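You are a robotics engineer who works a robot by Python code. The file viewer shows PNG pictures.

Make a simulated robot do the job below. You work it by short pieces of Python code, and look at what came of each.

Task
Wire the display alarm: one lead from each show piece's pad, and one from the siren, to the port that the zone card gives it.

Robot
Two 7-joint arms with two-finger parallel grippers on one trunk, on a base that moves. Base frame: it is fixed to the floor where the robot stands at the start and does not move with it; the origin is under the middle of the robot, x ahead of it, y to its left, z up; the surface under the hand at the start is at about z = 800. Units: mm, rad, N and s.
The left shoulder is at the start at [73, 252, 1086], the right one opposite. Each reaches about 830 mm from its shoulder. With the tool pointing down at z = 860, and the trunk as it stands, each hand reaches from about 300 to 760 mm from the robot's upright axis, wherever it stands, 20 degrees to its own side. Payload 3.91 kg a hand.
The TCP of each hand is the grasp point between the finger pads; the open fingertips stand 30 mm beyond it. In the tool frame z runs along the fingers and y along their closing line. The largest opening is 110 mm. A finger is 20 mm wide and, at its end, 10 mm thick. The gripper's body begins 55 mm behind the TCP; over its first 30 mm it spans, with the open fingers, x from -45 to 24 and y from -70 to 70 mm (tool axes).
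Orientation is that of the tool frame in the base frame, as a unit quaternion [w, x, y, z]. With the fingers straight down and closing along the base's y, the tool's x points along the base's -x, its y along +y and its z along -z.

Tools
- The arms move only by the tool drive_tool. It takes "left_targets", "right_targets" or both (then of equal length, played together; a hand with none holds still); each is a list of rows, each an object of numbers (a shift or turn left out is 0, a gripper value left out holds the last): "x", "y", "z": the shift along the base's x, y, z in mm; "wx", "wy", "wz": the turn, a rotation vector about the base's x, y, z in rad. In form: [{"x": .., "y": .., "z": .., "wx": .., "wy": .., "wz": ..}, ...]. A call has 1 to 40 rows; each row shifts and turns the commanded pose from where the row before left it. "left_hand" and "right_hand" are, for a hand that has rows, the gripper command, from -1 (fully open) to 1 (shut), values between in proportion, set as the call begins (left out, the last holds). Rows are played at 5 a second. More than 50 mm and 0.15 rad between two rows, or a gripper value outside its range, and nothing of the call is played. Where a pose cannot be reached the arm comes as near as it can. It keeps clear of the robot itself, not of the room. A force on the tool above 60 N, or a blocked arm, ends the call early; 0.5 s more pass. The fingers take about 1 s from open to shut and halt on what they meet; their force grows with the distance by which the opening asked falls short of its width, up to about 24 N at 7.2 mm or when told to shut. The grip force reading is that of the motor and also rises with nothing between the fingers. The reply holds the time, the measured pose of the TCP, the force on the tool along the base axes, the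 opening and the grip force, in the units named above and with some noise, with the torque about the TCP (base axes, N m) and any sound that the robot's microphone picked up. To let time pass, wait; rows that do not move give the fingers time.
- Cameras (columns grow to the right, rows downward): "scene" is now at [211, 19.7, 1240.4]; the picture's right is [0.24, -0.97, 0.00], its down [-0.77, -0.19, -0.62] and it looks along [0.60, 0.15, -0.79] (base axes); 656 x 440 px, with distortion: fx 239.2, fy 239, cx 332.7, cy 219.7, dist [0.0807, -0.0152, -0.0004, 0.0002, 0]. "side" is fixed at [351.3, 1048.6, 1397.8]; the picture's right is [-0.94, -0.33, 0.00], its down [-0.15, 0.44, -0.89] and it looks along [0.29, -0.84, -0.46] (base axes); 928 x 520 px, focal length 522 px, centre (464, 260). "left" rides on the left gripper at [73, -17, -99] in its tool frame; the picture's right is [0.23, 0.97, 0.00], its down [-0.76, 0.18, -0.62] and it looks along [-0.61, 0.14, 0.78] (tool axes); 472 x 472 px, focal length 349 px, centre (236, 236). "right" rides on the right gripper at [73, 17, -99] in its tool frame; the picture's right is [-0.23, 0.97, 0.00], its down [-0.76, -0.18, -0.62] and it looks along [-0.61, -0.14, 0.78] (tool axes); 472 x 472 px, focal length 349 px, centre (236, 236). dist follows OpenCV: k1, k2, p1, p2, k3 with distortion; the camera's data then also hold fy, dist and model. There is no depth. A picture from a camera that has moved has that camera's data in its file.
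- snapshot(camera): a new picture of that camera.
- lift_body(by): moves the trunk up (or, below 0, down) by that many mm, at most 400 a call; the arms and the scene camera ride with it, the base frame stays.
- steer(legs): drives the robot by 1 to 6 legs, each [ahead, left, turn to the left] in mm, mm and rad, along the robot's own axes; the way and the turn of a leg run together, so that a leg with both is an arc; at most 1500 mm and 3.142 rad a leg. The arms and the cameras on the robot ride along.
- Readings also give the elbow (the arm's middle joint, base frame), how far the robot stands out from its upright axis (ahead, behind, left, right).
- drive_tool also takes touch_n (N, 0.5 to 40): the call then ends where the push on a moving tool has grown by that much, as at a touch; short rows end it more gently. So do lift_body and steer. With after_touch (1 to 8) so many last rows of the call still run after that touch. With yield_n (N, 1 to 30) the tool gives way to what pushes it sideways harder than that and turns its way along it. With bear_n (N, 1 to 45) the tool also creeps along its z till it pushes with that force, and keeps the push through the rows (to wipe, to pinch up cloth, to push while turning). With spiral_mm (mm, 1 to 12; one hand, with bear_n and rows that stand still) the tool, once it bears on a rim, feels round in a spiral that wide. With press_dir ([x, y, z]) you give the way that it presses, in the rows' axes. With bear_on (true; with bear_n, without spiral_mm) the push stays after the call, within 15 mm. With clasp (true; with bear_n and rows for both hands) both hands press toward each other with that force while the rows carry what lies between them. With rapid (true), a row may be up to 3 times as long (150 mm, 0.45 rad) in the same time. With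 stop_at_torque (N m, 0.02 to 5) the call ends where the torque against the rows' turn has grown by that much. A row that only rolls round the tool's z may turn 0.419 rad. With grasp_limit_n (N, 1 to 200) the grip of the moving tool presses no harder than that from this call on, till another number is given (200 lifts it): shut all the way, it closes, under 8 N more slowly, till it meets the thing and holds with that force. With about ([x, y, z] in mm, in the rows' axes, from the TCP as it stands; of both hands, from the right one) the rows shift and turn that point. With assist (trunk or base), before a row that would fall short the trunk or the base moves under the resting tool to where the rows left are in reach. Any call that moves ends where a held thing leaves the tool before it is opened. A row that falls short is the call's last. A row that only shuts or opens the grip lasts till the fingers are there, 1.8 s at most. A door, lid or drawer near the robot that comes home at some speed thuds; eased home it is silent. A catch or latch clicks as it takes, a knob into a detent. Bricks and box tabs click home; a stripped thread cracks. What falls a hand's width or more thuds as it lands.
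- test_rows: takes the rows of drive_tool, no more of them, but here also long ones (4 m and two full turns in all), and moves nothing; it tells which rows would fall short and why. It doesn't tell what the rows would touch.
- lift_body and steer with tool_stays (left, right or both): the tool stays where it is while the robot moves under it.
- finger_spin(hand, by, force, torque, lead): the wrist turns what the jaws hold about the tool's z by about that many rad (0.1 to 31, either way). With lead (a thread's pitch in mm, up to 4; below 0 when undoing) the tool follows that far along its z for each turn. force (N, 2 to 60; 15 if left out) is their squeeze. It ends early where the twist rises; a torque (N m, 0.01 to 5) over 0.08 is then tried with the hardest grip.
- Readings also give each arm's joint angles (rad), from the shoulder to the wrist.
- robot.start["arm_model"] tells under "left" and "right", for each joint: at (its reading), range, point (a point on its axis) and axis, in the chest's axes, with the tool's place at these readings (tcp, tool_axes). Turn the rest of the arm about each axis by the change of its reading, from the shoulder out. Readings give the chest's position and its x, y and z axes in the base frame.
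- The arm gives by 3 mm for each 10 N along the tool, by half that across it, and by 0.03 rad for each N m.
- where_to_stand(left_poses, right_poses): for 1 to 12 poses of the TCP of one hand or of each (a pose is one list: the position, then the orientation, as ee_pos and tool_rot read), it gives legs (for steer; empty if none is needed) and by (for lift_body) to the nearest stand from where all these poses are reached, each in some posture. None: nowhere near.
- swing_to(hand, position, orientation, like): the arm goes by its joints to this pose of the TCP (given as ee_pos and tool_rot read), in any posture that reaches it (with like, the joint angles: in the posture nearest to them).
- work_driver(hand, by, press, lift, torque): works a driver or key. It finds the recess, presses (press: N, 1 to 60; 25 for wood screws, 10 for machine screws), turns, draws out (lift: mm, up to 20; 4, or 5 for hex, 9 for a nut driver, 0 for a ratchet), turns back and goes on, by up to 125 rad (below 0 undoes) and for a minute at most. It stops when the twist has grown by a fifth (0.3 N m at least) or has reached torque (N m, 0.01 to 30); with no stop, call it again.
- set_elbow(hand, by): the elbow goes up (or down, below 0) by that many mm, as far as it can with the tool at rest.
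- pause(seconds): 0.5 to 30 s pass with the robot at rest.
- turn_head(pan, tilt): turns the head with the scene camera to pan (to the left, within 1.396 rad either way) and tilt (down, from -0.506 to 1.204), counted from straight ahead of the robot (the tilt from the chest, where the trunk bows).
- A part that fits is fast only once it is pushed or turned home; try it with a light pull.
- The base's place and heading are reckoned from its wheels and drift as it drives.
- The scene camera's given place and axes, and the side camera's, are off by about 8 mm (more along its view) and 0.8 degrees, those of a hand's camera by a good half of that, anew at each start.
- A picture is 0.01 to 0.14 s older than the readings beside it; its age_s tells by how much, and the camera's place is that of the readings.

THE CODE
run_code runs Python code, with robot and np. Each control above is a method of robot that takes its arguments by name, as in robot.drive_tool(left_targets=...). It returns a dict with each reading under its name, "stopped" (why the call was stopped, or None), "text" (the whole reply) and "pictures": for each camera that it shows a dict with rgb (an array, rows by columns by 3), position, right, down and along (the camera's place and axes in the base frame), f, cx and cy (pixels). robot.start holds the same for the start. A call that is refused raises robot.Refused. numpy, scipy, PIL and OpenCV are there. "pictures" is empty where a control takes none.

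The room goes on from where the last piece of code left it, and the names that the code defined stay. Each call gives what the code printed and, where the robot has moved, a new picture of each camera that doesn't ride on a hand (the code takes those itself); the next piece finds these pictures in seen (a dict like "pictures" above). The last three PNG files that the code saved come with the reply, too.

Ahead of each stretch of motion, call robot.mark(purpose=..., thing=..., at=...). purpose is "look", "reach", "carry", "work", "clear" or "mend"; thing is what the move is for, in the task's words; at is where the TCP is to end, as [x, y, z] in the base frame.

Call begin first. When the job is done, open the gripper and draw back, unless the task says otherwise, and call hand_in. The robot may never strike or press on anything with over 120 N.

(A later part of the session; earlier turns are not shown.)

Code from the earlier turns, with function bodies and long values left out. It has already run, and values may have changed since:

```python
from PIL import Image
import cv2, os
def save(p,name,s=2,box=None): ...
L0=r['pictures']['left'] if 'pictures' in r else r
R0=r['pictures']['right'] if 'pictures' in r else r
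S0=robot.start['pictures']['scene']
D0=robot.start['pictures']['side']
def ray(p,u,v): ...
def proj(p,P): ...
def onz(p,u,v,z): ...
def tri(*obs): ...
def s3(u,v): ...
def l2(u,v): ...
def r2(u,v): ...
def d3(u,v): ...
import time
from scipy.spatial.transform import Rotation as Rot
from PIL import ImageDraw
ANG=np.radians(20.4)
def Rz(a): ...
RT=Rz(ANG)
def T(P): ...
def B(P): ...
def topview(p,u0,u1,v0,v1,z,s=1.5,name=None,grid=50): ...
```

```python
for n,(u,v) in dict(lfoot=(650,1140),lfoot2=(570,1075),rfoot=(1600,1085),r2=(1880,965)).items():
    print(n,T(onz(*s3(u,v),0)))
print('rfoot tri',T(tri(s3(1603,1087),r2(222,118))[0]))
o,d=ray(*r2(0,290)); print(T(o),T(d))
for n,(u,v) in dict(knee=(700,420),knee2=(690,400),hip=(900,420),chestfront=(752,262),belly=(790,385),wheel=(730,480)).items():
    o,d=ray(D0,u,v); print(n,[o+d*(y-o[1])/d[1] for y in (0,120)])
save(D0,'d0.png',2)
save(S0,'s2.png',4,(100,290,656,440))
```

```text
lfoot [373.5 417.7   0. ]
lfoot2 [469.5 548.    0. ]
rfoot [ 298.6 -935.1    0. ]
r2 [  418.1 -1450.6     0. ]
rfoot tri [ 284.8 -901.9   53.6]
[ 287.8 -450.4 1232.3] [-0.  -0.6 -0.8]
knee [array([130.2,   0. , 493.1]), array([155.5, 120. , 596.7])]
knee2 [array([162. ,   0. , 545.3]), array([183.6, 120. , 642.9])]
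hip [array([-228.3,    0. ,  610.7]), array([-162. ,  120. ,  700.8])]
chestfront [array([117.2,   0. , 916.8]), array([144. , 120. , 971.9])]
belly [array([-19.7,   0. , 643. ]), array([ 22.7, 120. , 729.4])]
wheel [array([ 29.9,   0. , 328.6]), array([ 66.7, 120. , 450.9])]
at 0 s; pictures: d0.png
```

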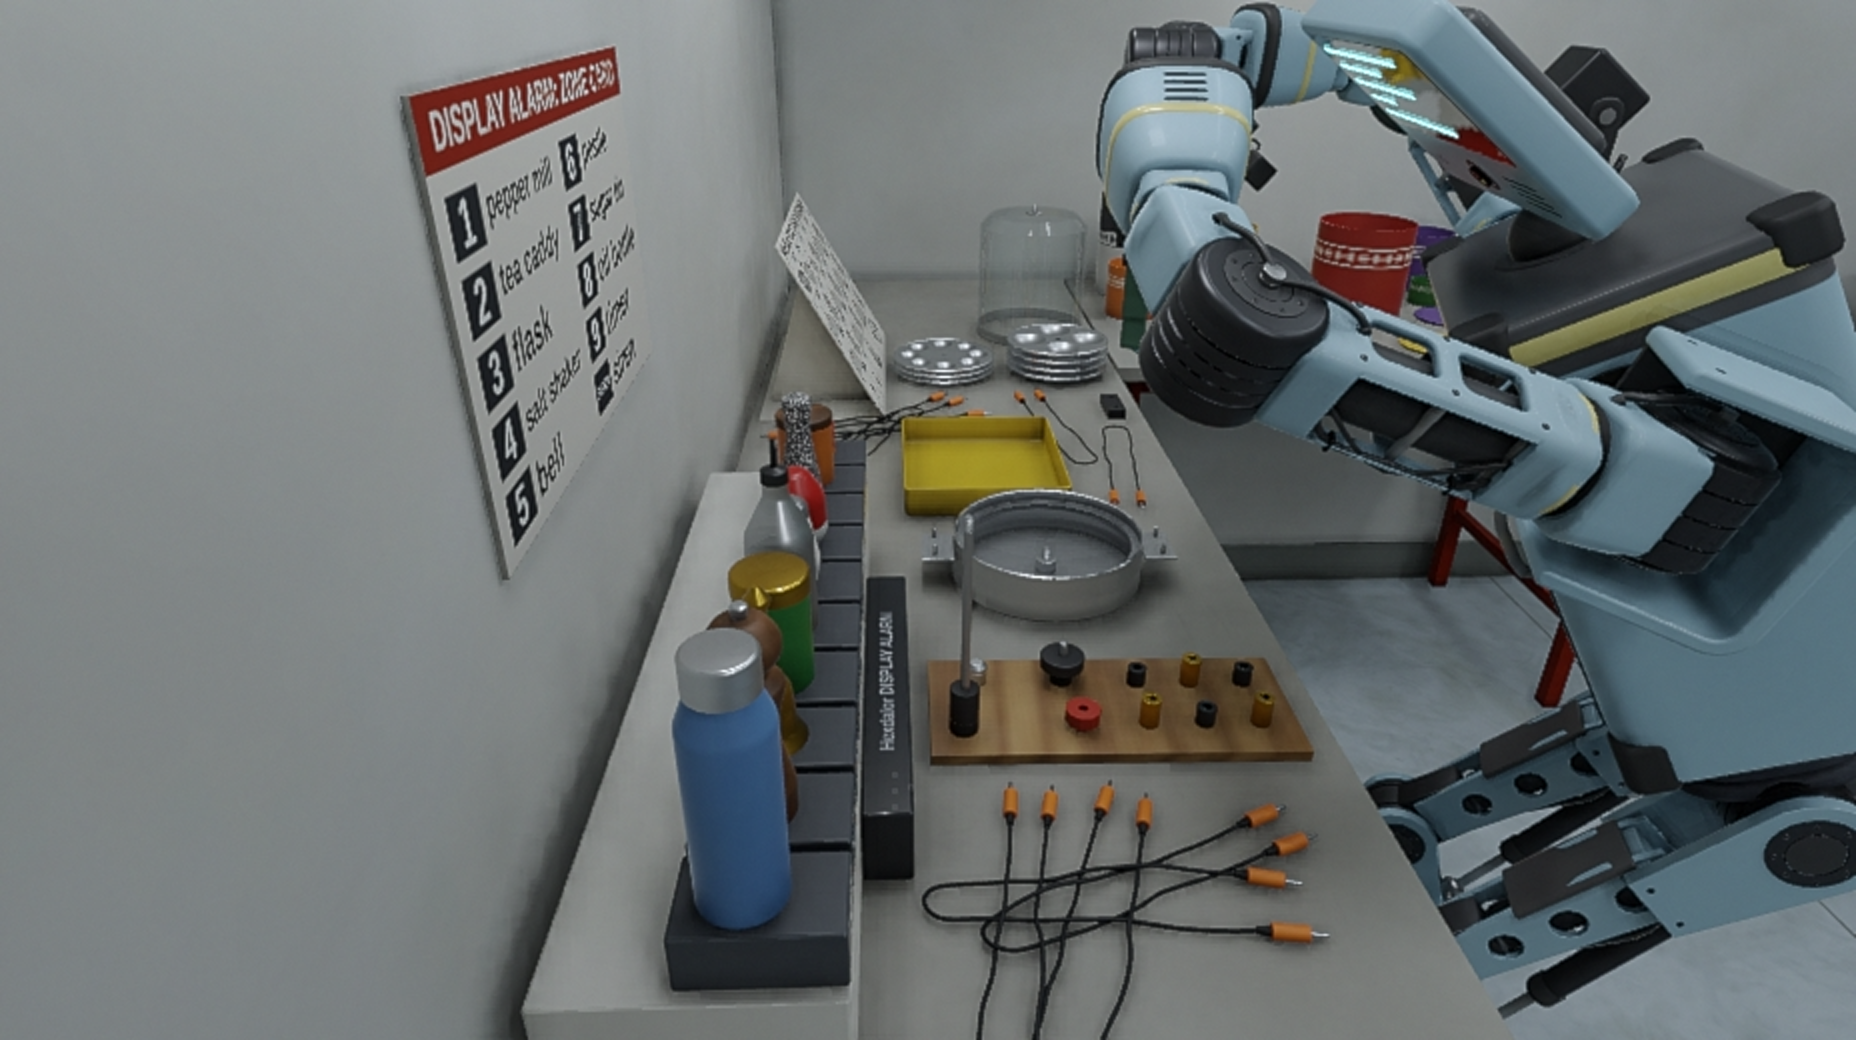

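```python
from scipy.optimize import least_squares
AM=robot.start['arm_model']
def rv(a,t):
    a=np.asarray(a,float); a=a/np.linalg.norm(a); K=np.array([[0,-a[2],a[1]],[a[2],0,-a[0]],[-a[1],a[0],0]])
    return np.eye(3)+np.sin(t)*K+(1-np.cos(t))*K@K
def fk(h,q):
    m=AM[h]; R=np.eye(3); t=np.zeros(3); pts=[]; axs=[]
    for i in range(7):
        p=np.array(m['point'][i]); pts.append(R@p+t); axs.append(R@np.array(m['axis'][i]))
        Ri=rv(m['axis'][i],q[i]-m['at'][i]); t=t+R@(p-Ri@p); R=R@Ri
    return R@np.array(m['tcp'])+t, R@np.array(m['tool_axes']).T, np.array(pts), np.array(axs)
CH_R=np.array(robot.start['chest axes']).T; CH_p=np.array(robot.start['chest position'])
for h in ('left','right'):
    p,R,pts,_=fk(h,robot.start[h+'_joint angles']); print(CH_R@p+CH_p,(CH_R@R).round(2),pts@CH_R.T+CH_p)
def ik(h,P,R,q0,it=80,margin=0.08):
    # P,R in robot frame
    Pc=CH_R.T@(P-CH_p); Rc=CH_R.T@R; q=np.array(q0,float); rg=np.array(AM[h]['range']); lo=rg[:,0]+margin; hi=rg[:,1]-margin
    for k in range(it):
        p,Rr,pts,axs=fk(h,q)
        e=np.r_[(Pc-p)/300,Rot.from_matrix(Rc@Rr.T).as_rotvec()]
        if np.linalg.norm(e)<1e-3: return q,True
        J=np.vstack([np.cross(axs,p-pts).T/300,axs.T])
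        for _ in range(3):
            dq=J.T@np.linalg.solve(J@J.T+1e-3*np.eye(6),e)
            bad=((q<=lo+1e-6)&(dq<0))|((q>=hi-1e-6)&(dq>0))
            if not bad.any(): break
            J[:,bad]=0
        n=np.abs(dq).max()
        if n>0.4: dq*=0.4/n
        q=np.clip(q+dq,lo,hi)
    return q,False
def toolR(yaw,tilt):
    # plug direction at angle yaw (deg) from the frame's x; fingers lean that way by tilt
    R0=np.array([[-1,0,0],[0,1,0],[0,0,-1.]])
    return Rz(np.radians(yaw))@rv([0,1,0],-np.radians(tilt))@R0
print(toolR(0,30).round(2))
rng=np.random.default_rng(0)
def sols(h,G,yaw,tilt,base,n=25):
    R=toolR(yaw-base[2],tilt); P=Rz(-np.radians(base[2]))@(np.array(G,float)-[base[0],base[1],0])-24*R[:,2]
    rg=np.array(AM[h]['range']); out=[]
    for k in range(n):
        q,ok=ik(h,P,R,rng.uniform(rg[:,0],rg[:,1]),60)
        if ok:
            pts=fk(h,q)[2]@CH_R.T+CH_p; out.append((q,pts[3],np.minimum(q-rg[:,0],rg[:,1]-q).min()))
    out.sort(key=lambda s:-s[2]); return out
def show(h,G,yaw,tilt,base,k=3):
    s=sols(h,G,yaw,tilt,base); print(h,G,yaw,tilt,base,len(s))
    for q,e,m in s[:k]: print('    ',np.array2string(q,precision=2),e.round(),round(m,2))
t=time.time()
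for h in ('left','right'):
    show(h,(679,130,828),0,30,(0,130,0)); show(h,(718,130,917),0,15,(0,130,0))
    show(h,(420,300,806),180,30 if h=='left' else 15,(0,130,0)); show(h,(583,228,806),-100,30 if h=='left' else 15,(0,130,0))
print(time.time()-t)
```

```text
[ 465.9   85.2 1140.1] [[-1. -0. -0.]
 [-0.  1.  0.]
 [ 0.  0. -1.]] [[  73.4  182.1 1085.4]
 [  73.4  252.1 1085.4]
 [ 162.3  288.  1113.1]
 [ 376.3  345.6 1190.8]
 [ 423.2  269.2 1241.2]
 [ 465.9   85.  1330.1]
 [ 465.9   85.1 1275.2]]
[ 501.  -339.2 1131.9] [[-1.  0.  0.]
 [ 0.  1. -0.]
 [-0. -0. -1.]] [[  73.4 -181.9 1085.4]
 [  73.4 -251.9 1085.4]
 [ 110.8 -322.2 1145.6]
 [ 224.  -471.1 1287.7]
 [ 320.1 -443.2 1311. ]
 [ 500.9 -339.  1321.9]
 [ 500.9 -339.1 1266.9]]
[[-0.9  0.   0.5]
 [ 0.   1.   0. ]
 [-0.5  0.  -0.9]]
left (679, 130, 828) 0 30 (0, 130, 0) 9
     [ 1.88  0.1  -1.43  1.19 -2.29  1.35 -2.02] [ 400.  256. 1015.] 0.5
     [ 1.72  0.05 -1.15  1.19  0.62 -1.47  0.98] [387. 243. 969.] 0.46
     [ 1.79  0.08 -1.27  1.19 -2.42  1.42 -2.1 ] [393. 250. 988.] 0.44
left (718, 130, 917) 0 15 (0, 130, 0) 8
     [ 2.16 -0.26 -1.48  0.3   1.37 -1.42  0.56] [ 386.  137. 1104.] 0.14
     [ 2.13 -0.27 -1.31  0.3   1.19 -1.44  0.56] [ 386.  137. 1101.] 0.13
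     [ 2.22 -0.27 -1.88  0.3   1.79 -1.35  0.57] [ 386.  137. 1111.] 0.13
left (420, 300, 806) 180 30 (0, 130, 0) 6
     [ 2.27  0.55 -2.08  1.69 -1.01  1.42  0.94] [ 370.  403. 1119.] 0.48
     [ 2.4   0.47 -2.29  1.69 -0.86  1.29  0.85] [ 373.  381. 1156.] 0.28
     [ 2.44  0.44 -2.34  1.69  2.32 -1.26 -2.32] [ 374.  373. 1166.] 0.23
left (583, 228, 806) -100 30 (0, 130, 0) 11
     [ 1.88  0.55 -1.49  1.34 -1.3   1.21  2.09] [ 366.  400. 1021.] 0.8
     [ 2.05  0.54 -1.77  1.34 -1.09  1.06  2.02] [ 373.  398. 1062.] 0.8
     [ 1.86  0.55 -1.45  1.34  1.82 -1.23 -1.05] [ 365.  400. 1015.] 0.78
right (679, 130, 828) 0 30 (0, 130, 0) 10
     [ 1.95  0.11 -1.55  1.19 -2.2   1.29 -1.97] [ 404. -258. 1034.] 0.51
     [ 2.    0.11 -1.63  1.19 -2.13  1.25 -1.94] [ 405. -258. 1048.] 0.51
     [ 2.04  0.1  -1.7   1.2   1.06 -1.21  1.23] [ 407. -257. 1059.] 0.51
right (718, 130, 917) 0 15 (0, 130, 0) 5
     [ 2.13 -0.26 -1.28  0.31 -1.98  1.45 -2.58] [ 387. -138. 1100.] 0.14
     [ 2.09 -0.28 -1.03  0.3   0.91 -1.49  0.54] [ 386. -135. 1096.] 0.12
     [ 2.08 -0.29 -0.95  0.31 -2.32  1.5  -2.61] [ 386. -135. 1094.] 0.12
right (420, 300, 806) 180 15 (0, 130, 0) 6
     [ 1.91 -0.31 -1.54  1.03  1.61 -1.61 -1.8 ] [ 375. -122. 1025.] 0.09
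     [ 1.88 -0.31 -1.5   1.03 -1.58  1.64  1.34] [ 374. -122. 1018.] 0.09
     [ 2.06 -0.32 -1.77  1.03 -1.26  1.46  1.31] [ 379. -119. 1065.] 0.08
right (583, 228, 806) -100 15 (0, 130, 0) 0
6.202589273452759
at 0 s; pictures: none, as the robot has not moved
```

```python
f=lambda r:(T(r[0]).round(),r[1])
print('shelf corner bottom',f(tri(s3(1122,478),l2(343,490))),T(onz(*l2(343,490),800)))
print('shelf corner top',f(tri(s3(1133,386),l2(321,578))))
print('handle',[T(onz(*l2(*a),z)).round() for a,z in [((223,540),815),((250,520),800),((298,572),800),((272,591),815),((298,583),815)]])
print('handle holes',f(tri(s3(1181,409),l2(247,545))),f(tri(s3(1203,438),l2(275,575))),f(tri(s3(1203,438),l2(247,545))))
print('tray corner top',f(tri(s3(1226,474),l2(215,487))),f(tri(s3(1320,662),l2(105,207),r2(915,128),d3(646,192))))
print('black knob',f(tri(s3(781,631),l2(748,238),d3(635,424))))
print('pot lug',f(tri(s3(1089,500),l2(371,438))),f(tri(s3(1166,781),l2(258,3),d3(772,250))))
print('flask top',T(onz(D0,360,323,1130)),T(onz(D0,360,323,1150)))
print('oil tip',f(tri(s3(516,47),(D0,386,217))),'mill',f(tri(s3(128,80),(D0,369,303))),'pestle',f(tri(s3(889,132),(D0,398,198))),'caddy',f(tri(s3(463,195),(D0,384,285))))
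print('rod bottom',T(onz(*d3(486,552),810)),T(onz(*s3(710,580),810)),T(onz(*l2(823,345),810)))
topview(L0,400,900,-420,280,800,2,'t1.png')
save(L0,'l0.png',6,(370,140,472,270))
save(D0,'d0.png',8,(455,245,520,385))
```

```text
shelf corner bottom (array([ 732., -224.,  817.]), [4.4, 4.4]) [ 745.4 -225.5  800. ]
shelf corner top (array([ 738., -225.,  905.]), [1.3, 1.3])
handle [array([ 774., -334.,  815.]), array([ 768., -312.,  800.]), array([ 836., -290.,  800.]), array([ 842., -313.,  815.]), array([ 834., -286.,  815.])]
handle holes (array([ 691., -256.,  914.]), [3.3, 3.3]) (array([ 935., -377.,  704.]), [11.6, 11.6]) (array([ 781., -317.,  818.]), [1.7, 1.7])
tray corner top (array([ 701., -310.,  837.]), [1.9, 1.9]) (array([ 494., -306.,  832.]), [9.2, 6.9, 4.8, 3.8])
black knob (array([554.,  62., 850.]), [2.3, 1.9, 3.2])
pot lug (array([ 656., -177.,  859.]), [1.9, 1.9]) (array([ 413., -183.,  838.]), [3.6, 4.2, 6.5])
flask top [ 781.5  469.  1130. ] [ 775.   498.2 1150. ]
oil tip (array([ 795.,  165., 1106.]), [0.9, 0.9]) mill (array([ 790.,  376., 1092.]), [0.5, 0.5]) pestle (array([ 801.,  -46., 1058.]), [4.4, 4.4]) caddy (array([ 794.,  236., 1033.]), [0.3, 0.3])
rod bottom [650.8 131.  810. ] [647.9 134.  810. ] [652.  137.8 810. ]
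at 0 s; pictures: t1.png, l0.png, d0.png
```

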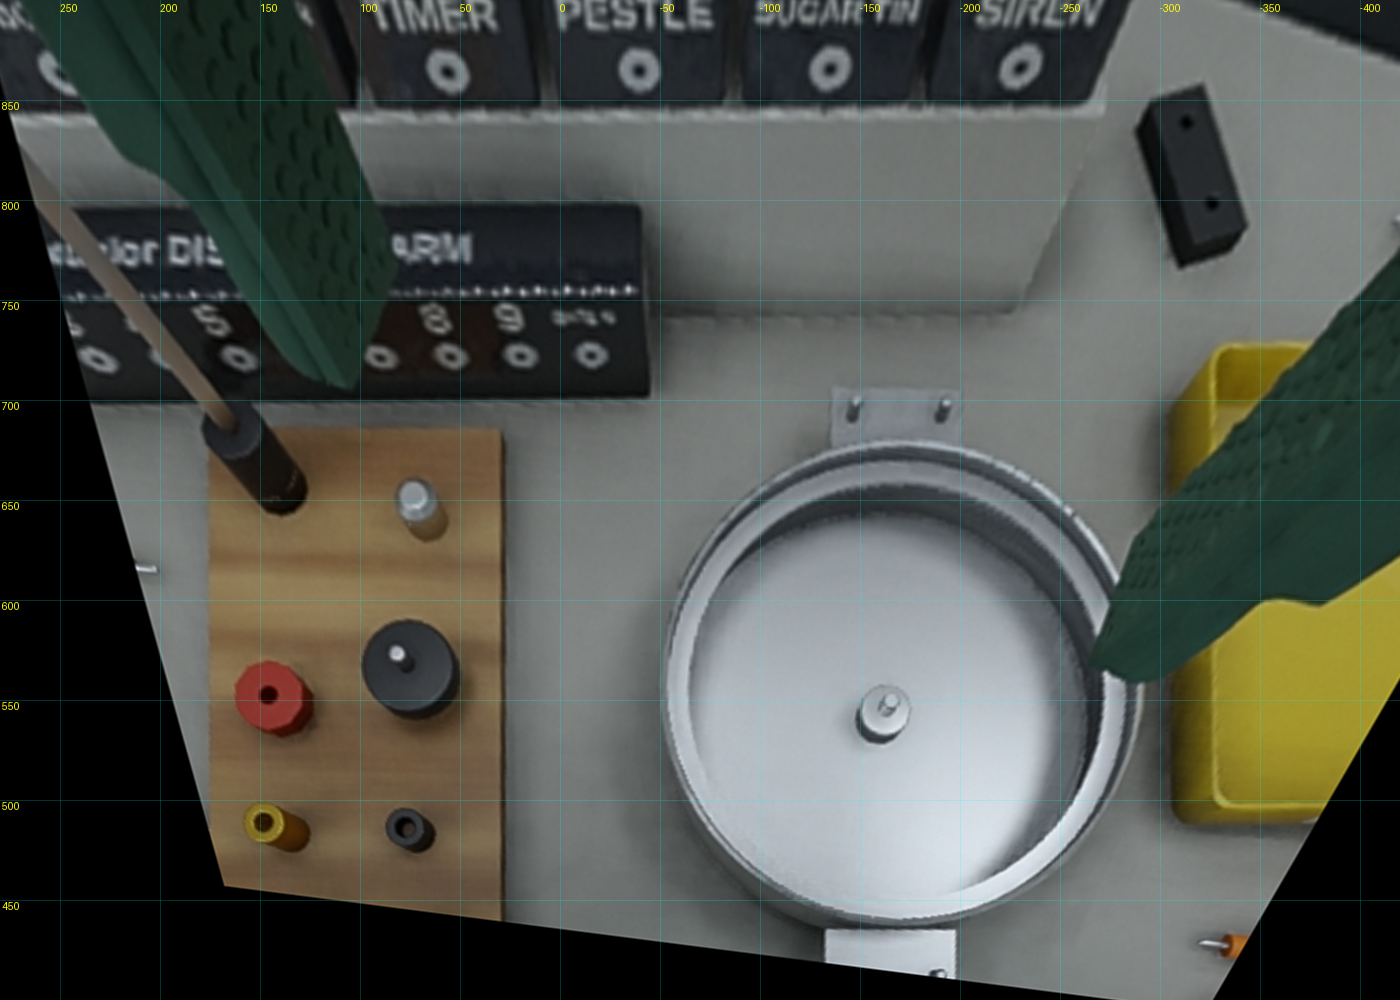

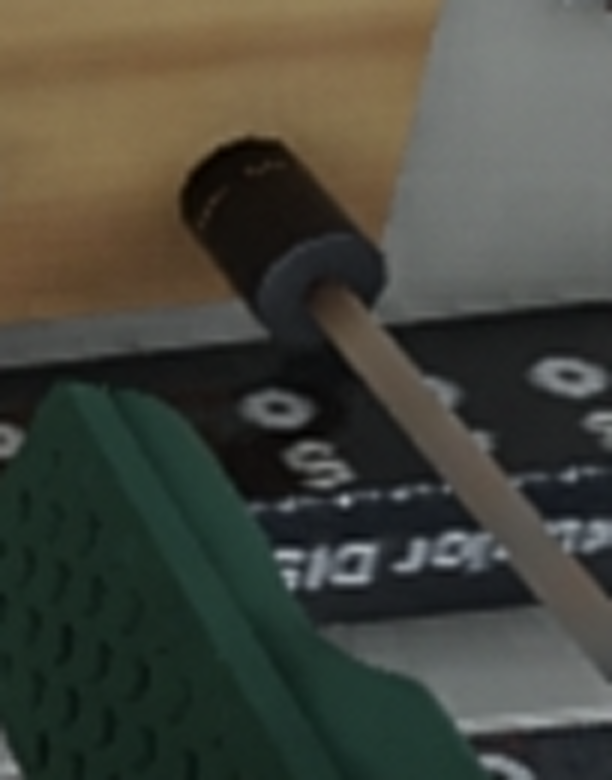

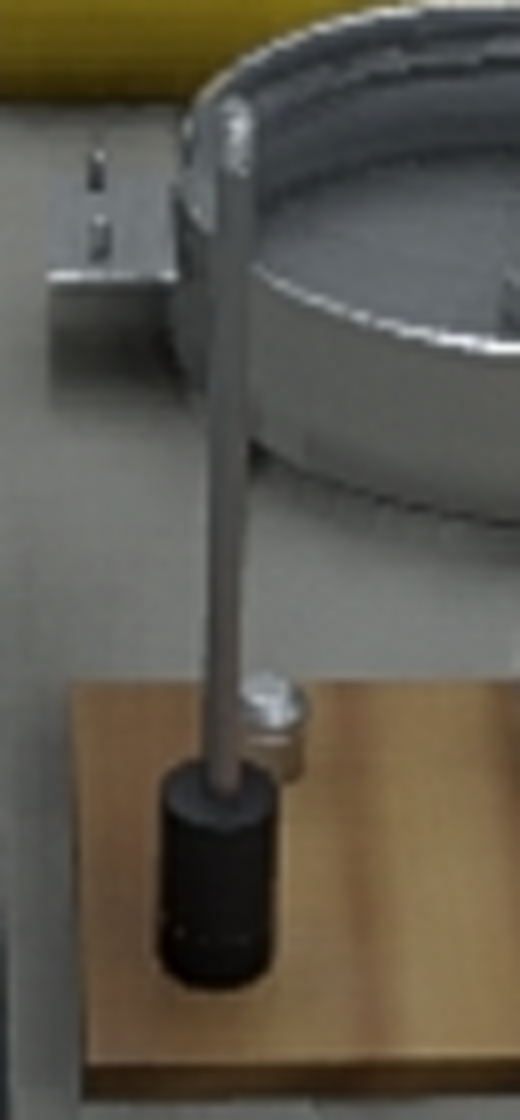

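```python
def quatR(q): return Rot.from_quat([q[1],q[2],q[3],q[0]]).as_matrix()
def Rquat(R):
    q=Rot.from_matrix(R).as_quat(); return [float(q[3]),float(q[0]),float(q[1]),float(q[2])]
ST=dict(robot.start)
def pose(h,st=None):
    st=st or ST; return np.array(st[h+'_ee_pos'],float),quatR(st[h+'_tool_rot'])
def mark_img(p,pts,s=2,name=None,box=None,col=(255,0,0)):
    a=p['rgb']; x0=y0=0
    if box: a=a[box[1]:box[3],box[0]:box[2]]; x0,y0=box[:2]
    a=cv2.resize(np.ascontiguousarray(a),None,fx=s,fy=s,interpolation=cv2.INTER_CUBIC)
    for u,v in pts:
        c=(int(round((u-x0+.5)*s-.5)),int(round((v-y0+.5)*s-.5))); cv2.drawMarker(a,c,col,cv2.MARKER_CROSS,9,1)
    if name: Image.fromarray(a).save(name)
    return a
for h,p in (('left',L0),('right',R0)):
    P,R=pose(h); print(h,R.T@(p['position']-P),np.array2string(np.array([R.T@p[k] for k in('right','down','along')]),precision=4))
    pts=[P+R@np.array([x,y*55.2,z]) for x in(-10,10) for y in(-1,1) for z in(30,20,10,0,-10)]
    g=dict(p); g['rgb']=np.clip(255*(p['rgb']/255.)**0.6,0,255).astype(np.uint8)
    mark_img(g,proj(p,pts),4,h+'_f.png',(0,110,472,380))
show('right',(651,134,925),25,70,(0,0,0)); show('right',(590,-420,807),-48,-20,(0,0,0)); show('right',(590,-420,807),48,-20,(0,0,0))
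```

```text
left [ 73.3 -16.7 -99.8] [[ 0.2269  0.9739 -0.0002]
 [-0.76    0.1769 -0.6254]
 [-0.6091  0.142   0.7802]]
right [ 73.5  17.  -99.5] [[-0.2252  0.9744 -0.0009]
 [-0.7621 -0.1767 -0.6229]
 [-0.6071 -0.1396  0.7823]]
right (651, 134, 925) 25 70 (0, 0, 0) 6
     [ 1.81  0.08 -1.47  1.53  0.14 -1.04  1.28] [ 393. -250.  989.] 0.49
     [ 1.54  0.01 -1.14  1.53  0.01 -1.07  0.94] [ 360. -228.  916.] 0.41
     [ 1.18 -0.28 -0.66  1.53 -0.19 -1.02  0.37] [ 280. -143.  847.] 0.12
right (590, -420, 807) -48 -20 (0, 0, 0) 16
     [ 2.24  0.68 -2.28  0.8   2.36 -1.46  0.76] [ 346. -444. 1101.] 0.29
     [ 2.   -0.01  1.63  0.8  -1.52 -1.8   0.04] [ 404. -278. 1047.] 0.21
     [ 1.76  0.71 -1.01  0.8   1.43 -1.84  0.89] [ 331. -450. 1008.] 0.17
right (590, -420, 807) 48 -20 (0, 0, 0) 16
     [ 2.07  0.7  -1.76  1.07 -1.65  1.68  2.67] [ 346. -444. 1068.] 0.33
     [ 2.05  0.7  -1.74  1.07 -1.67  1.69  2.67] [ 346. -444. 1066.] 0.32
     [ 1.9   0.7  -1.44  1.06  1.27 -1.81 -0.5 ] [ 342. -444. 1034.] 0.2
at 0 s; pictures: left_f.png, right_f.png
```

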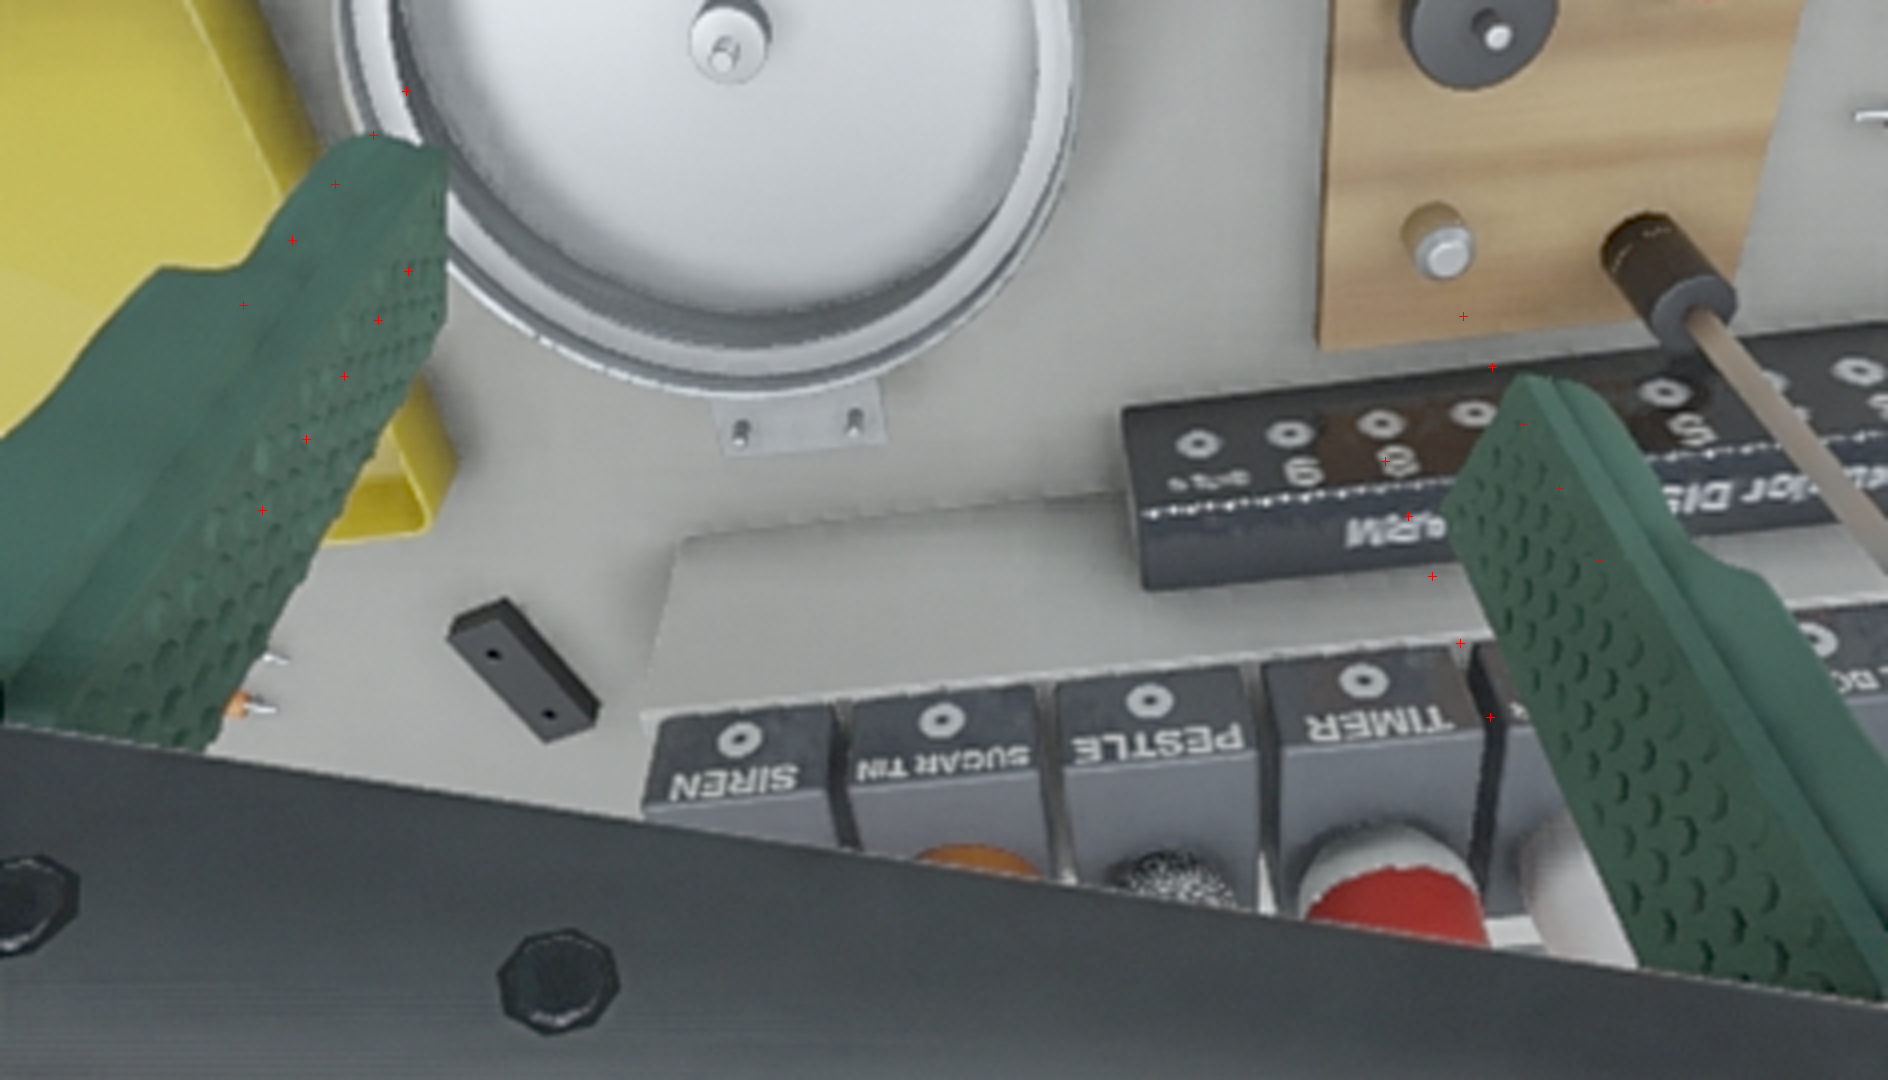

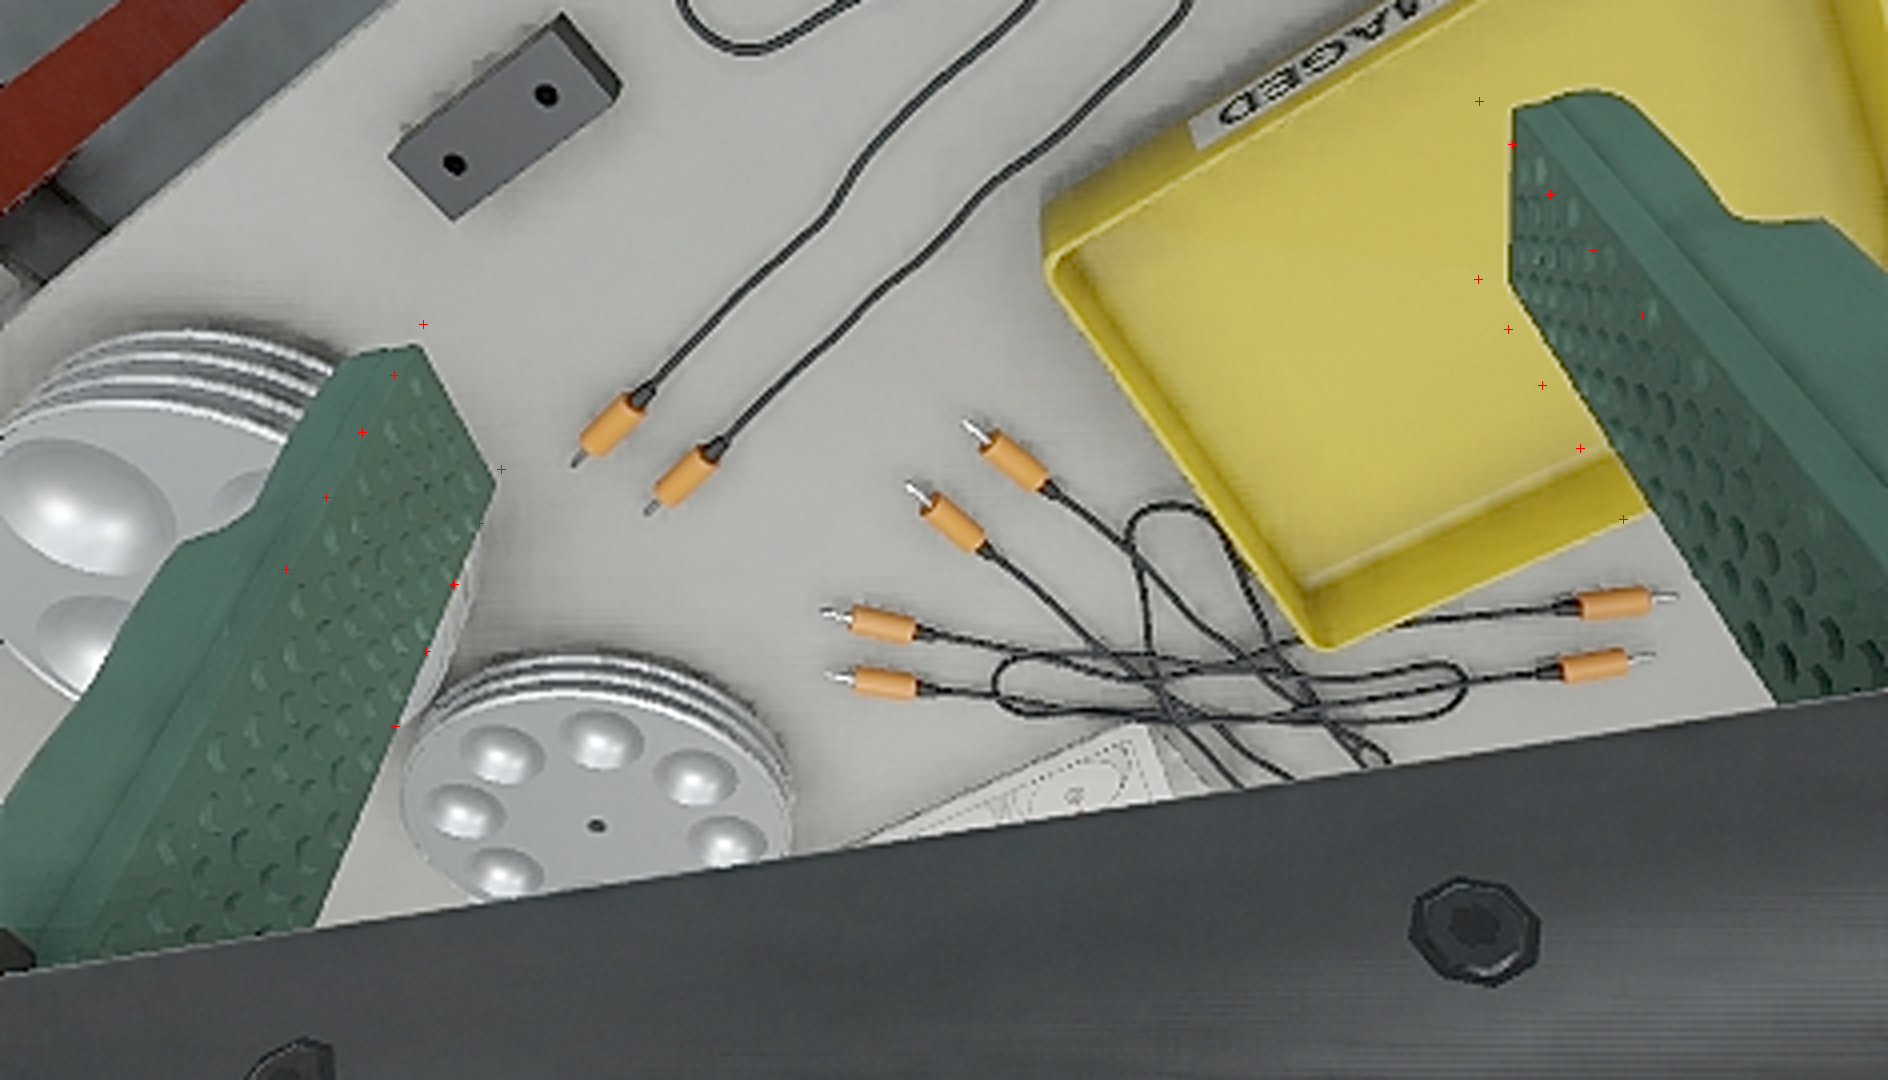

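```python
NOM={'left':np.array([73,-17,-99.]),'right':np.array([73,17,-99.])}
def camtool(p,st,h):
    P,R=pose(h,st); return R.T@(p['position']-P), np.array([R.T@p[k] for k in('right','down','along')]).T
C0={h:camtool(p,robot.start,h) for h,p in (('left',robot.start['pictures']['left']),('right',robot.start['pictures']['right']))}
print(C0['left'][0],C0['right'][0])
c4=lambda u,v:((u+.5)/4-.5,110+(v+.5)/4-.5)
FT={'left':[((10,-55.2,30),c4(447,150)),((-10,-55.2,30),c4(445,320)),((10,55.2,30),c4(1520,375)),((-10,55.2,30),c4(1443,510))],
    'right':[((10,-55.15,30),c4(418,345)),((-10,-55.15,30),c4(496,484)),((10,55.15,30),c4(1514,108)),((-10,55.15,30),c4(1509,281))]}
def fixcam(p,x):
    # x: shift (3) and turn (3) in the camera's own axes
    M=np.array([p['right'],p['down'],p['along']]).T; U,_,Vt=np.linalg.svd(M); M=U@Vt
    q=dict(p); q['position']=p['position']+M@x[:3]; M2=M@Rot.from_rotvec(x[3:6]).as_matrix()
    q['right'],q['down'],q['along']=M2.T; return q
def toolcam(h):
    c,M=C0[h]; return dict(position=c,right=M[:,0],down=M[:,1],along=M[:,2],f=349.,cx=235.5,cy=235.5)
CAL={}
for h in FT:
    def res(x):
        p=fixcam(toolcam(h),x)
        return np.r_[np.concatenate([(proj(p,a)-b)/0.7 for a,b in FT[h]]),x[:3]/3,x[3:]/0.005]
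    s=least_squares(res,np.zeros(6)); CAL[h]=s.x; print(h,s.x[:3],np.degrees(s.x[3:]).round(2),s.fun[:8]*0.7)
LOG=[]
def upd(r,quiet=False):
    global ST
    ST={**ST,**{k:v for k,v in r.items() if k!='pictures'}}
    if r.get('stopped'): print('STOPPED:',r['stopped'])
    return r
robot.mark(purpose='reach',thing='rod that stands before the alarm ports',at=B([651,134,925]).tolist())
r=upd(robot.steer(legs=[[0,0,float(ANG-0.003)]])); print(r['text'])
```

```text
[ 73.3 -16.7 -99.8] [ 73.5  17.  -99.5]
left [-4.7 -6.2  3. ] [ 0.  -0.2 -0.1] [ 0.2 -0.9  0.2  1.1  0.6 -1.2 -1.2  1. ]
right [-1.6 -2.4  5. ] [-0.1  0.   0.3] [-0.2 -1.3  0.7  0.9 -0.4 -1.1 -0.1  1.7]
t: 1.6
left_ee_pos: [405.3, 243.2, 1142.1]
left_tool_rot: [0.0, -0.179, 0.984, 0.0]
left_ft_force: [-0.5, 0.5, -0.4]
left_moment: [0.02, 0.01, -0.03]
left_opening: 110.4
left_grip_force: 0.0
left_joint angles: [2.41, 0.368, -1.218, 1.59, -1.25, 2.009, -1.798]
left_elbow: [229.7, 455.5, 1188.9]
right_ee_pos: [588.5, -141.3, 1132.6]
right_tool_rot: [0.0, -0.179, 0.984, -0.001]
right_ft_force: [0.9, 0.1, 0.6]
right_moment: [0.0, 0.02, 0.0]
right_opening: 110.3
right_grip_force: 0.1
right_joint angles: [-0.019, 2.361, 0.785, 1.566, 2.218, -1.623, 0.524]
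right_elbow: [372.2, -362.7, 1287.3]
trunk travel left (down, up): [-350.0, 164.0]
robot x, y, heading: [-0.1, -1.2, 0.363]
stands out: [551.0, 306.0, 419.0, 552.0]
chest position: [53.2, 19.2, 1096.7]
chest axes: [[0.8042, 0.3033, -0.5111], [-0.3527, 0.9357, 0.0003], [0.4783, 0.18, 0.8595]]
head pan, tilt: [0.244, 0.908]
at 2 s; pictures: scene, side
```

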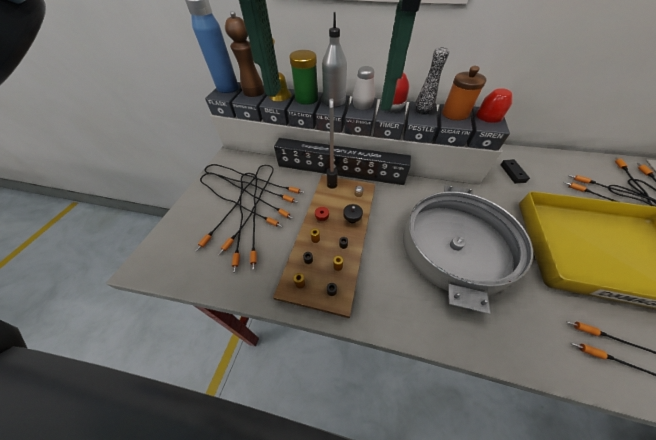

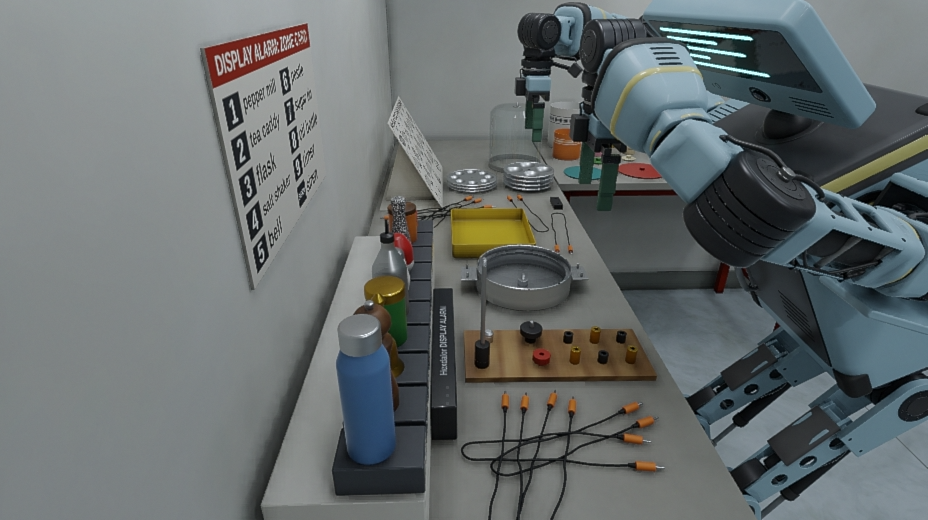

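```python
PICS=[]
def snap(c):
    p=robot.snapshot(camera=c)['pictures'][c]; p=dict(p); p['cam']=c; p['st']=dict(ST); PICS.append(p); return p
def cal(p):
    c=p['cam']; q=dict(p)
    if c in('left','right'): q['cx']=235.5; q['cy']=235.5
    if c in CAL: q=fixcam(q,CAL[c])
    return q
L1=snap('left'); R1=snap('right'); S1=snap('scene'); D1=snap('side')
save(L1,'l.png',2); save(R1,'r.png',2); save(D1,'d.png',6,(500,0,680,220))
```

```text
at 2 s; pictures: l.png, r.png, d.png
```

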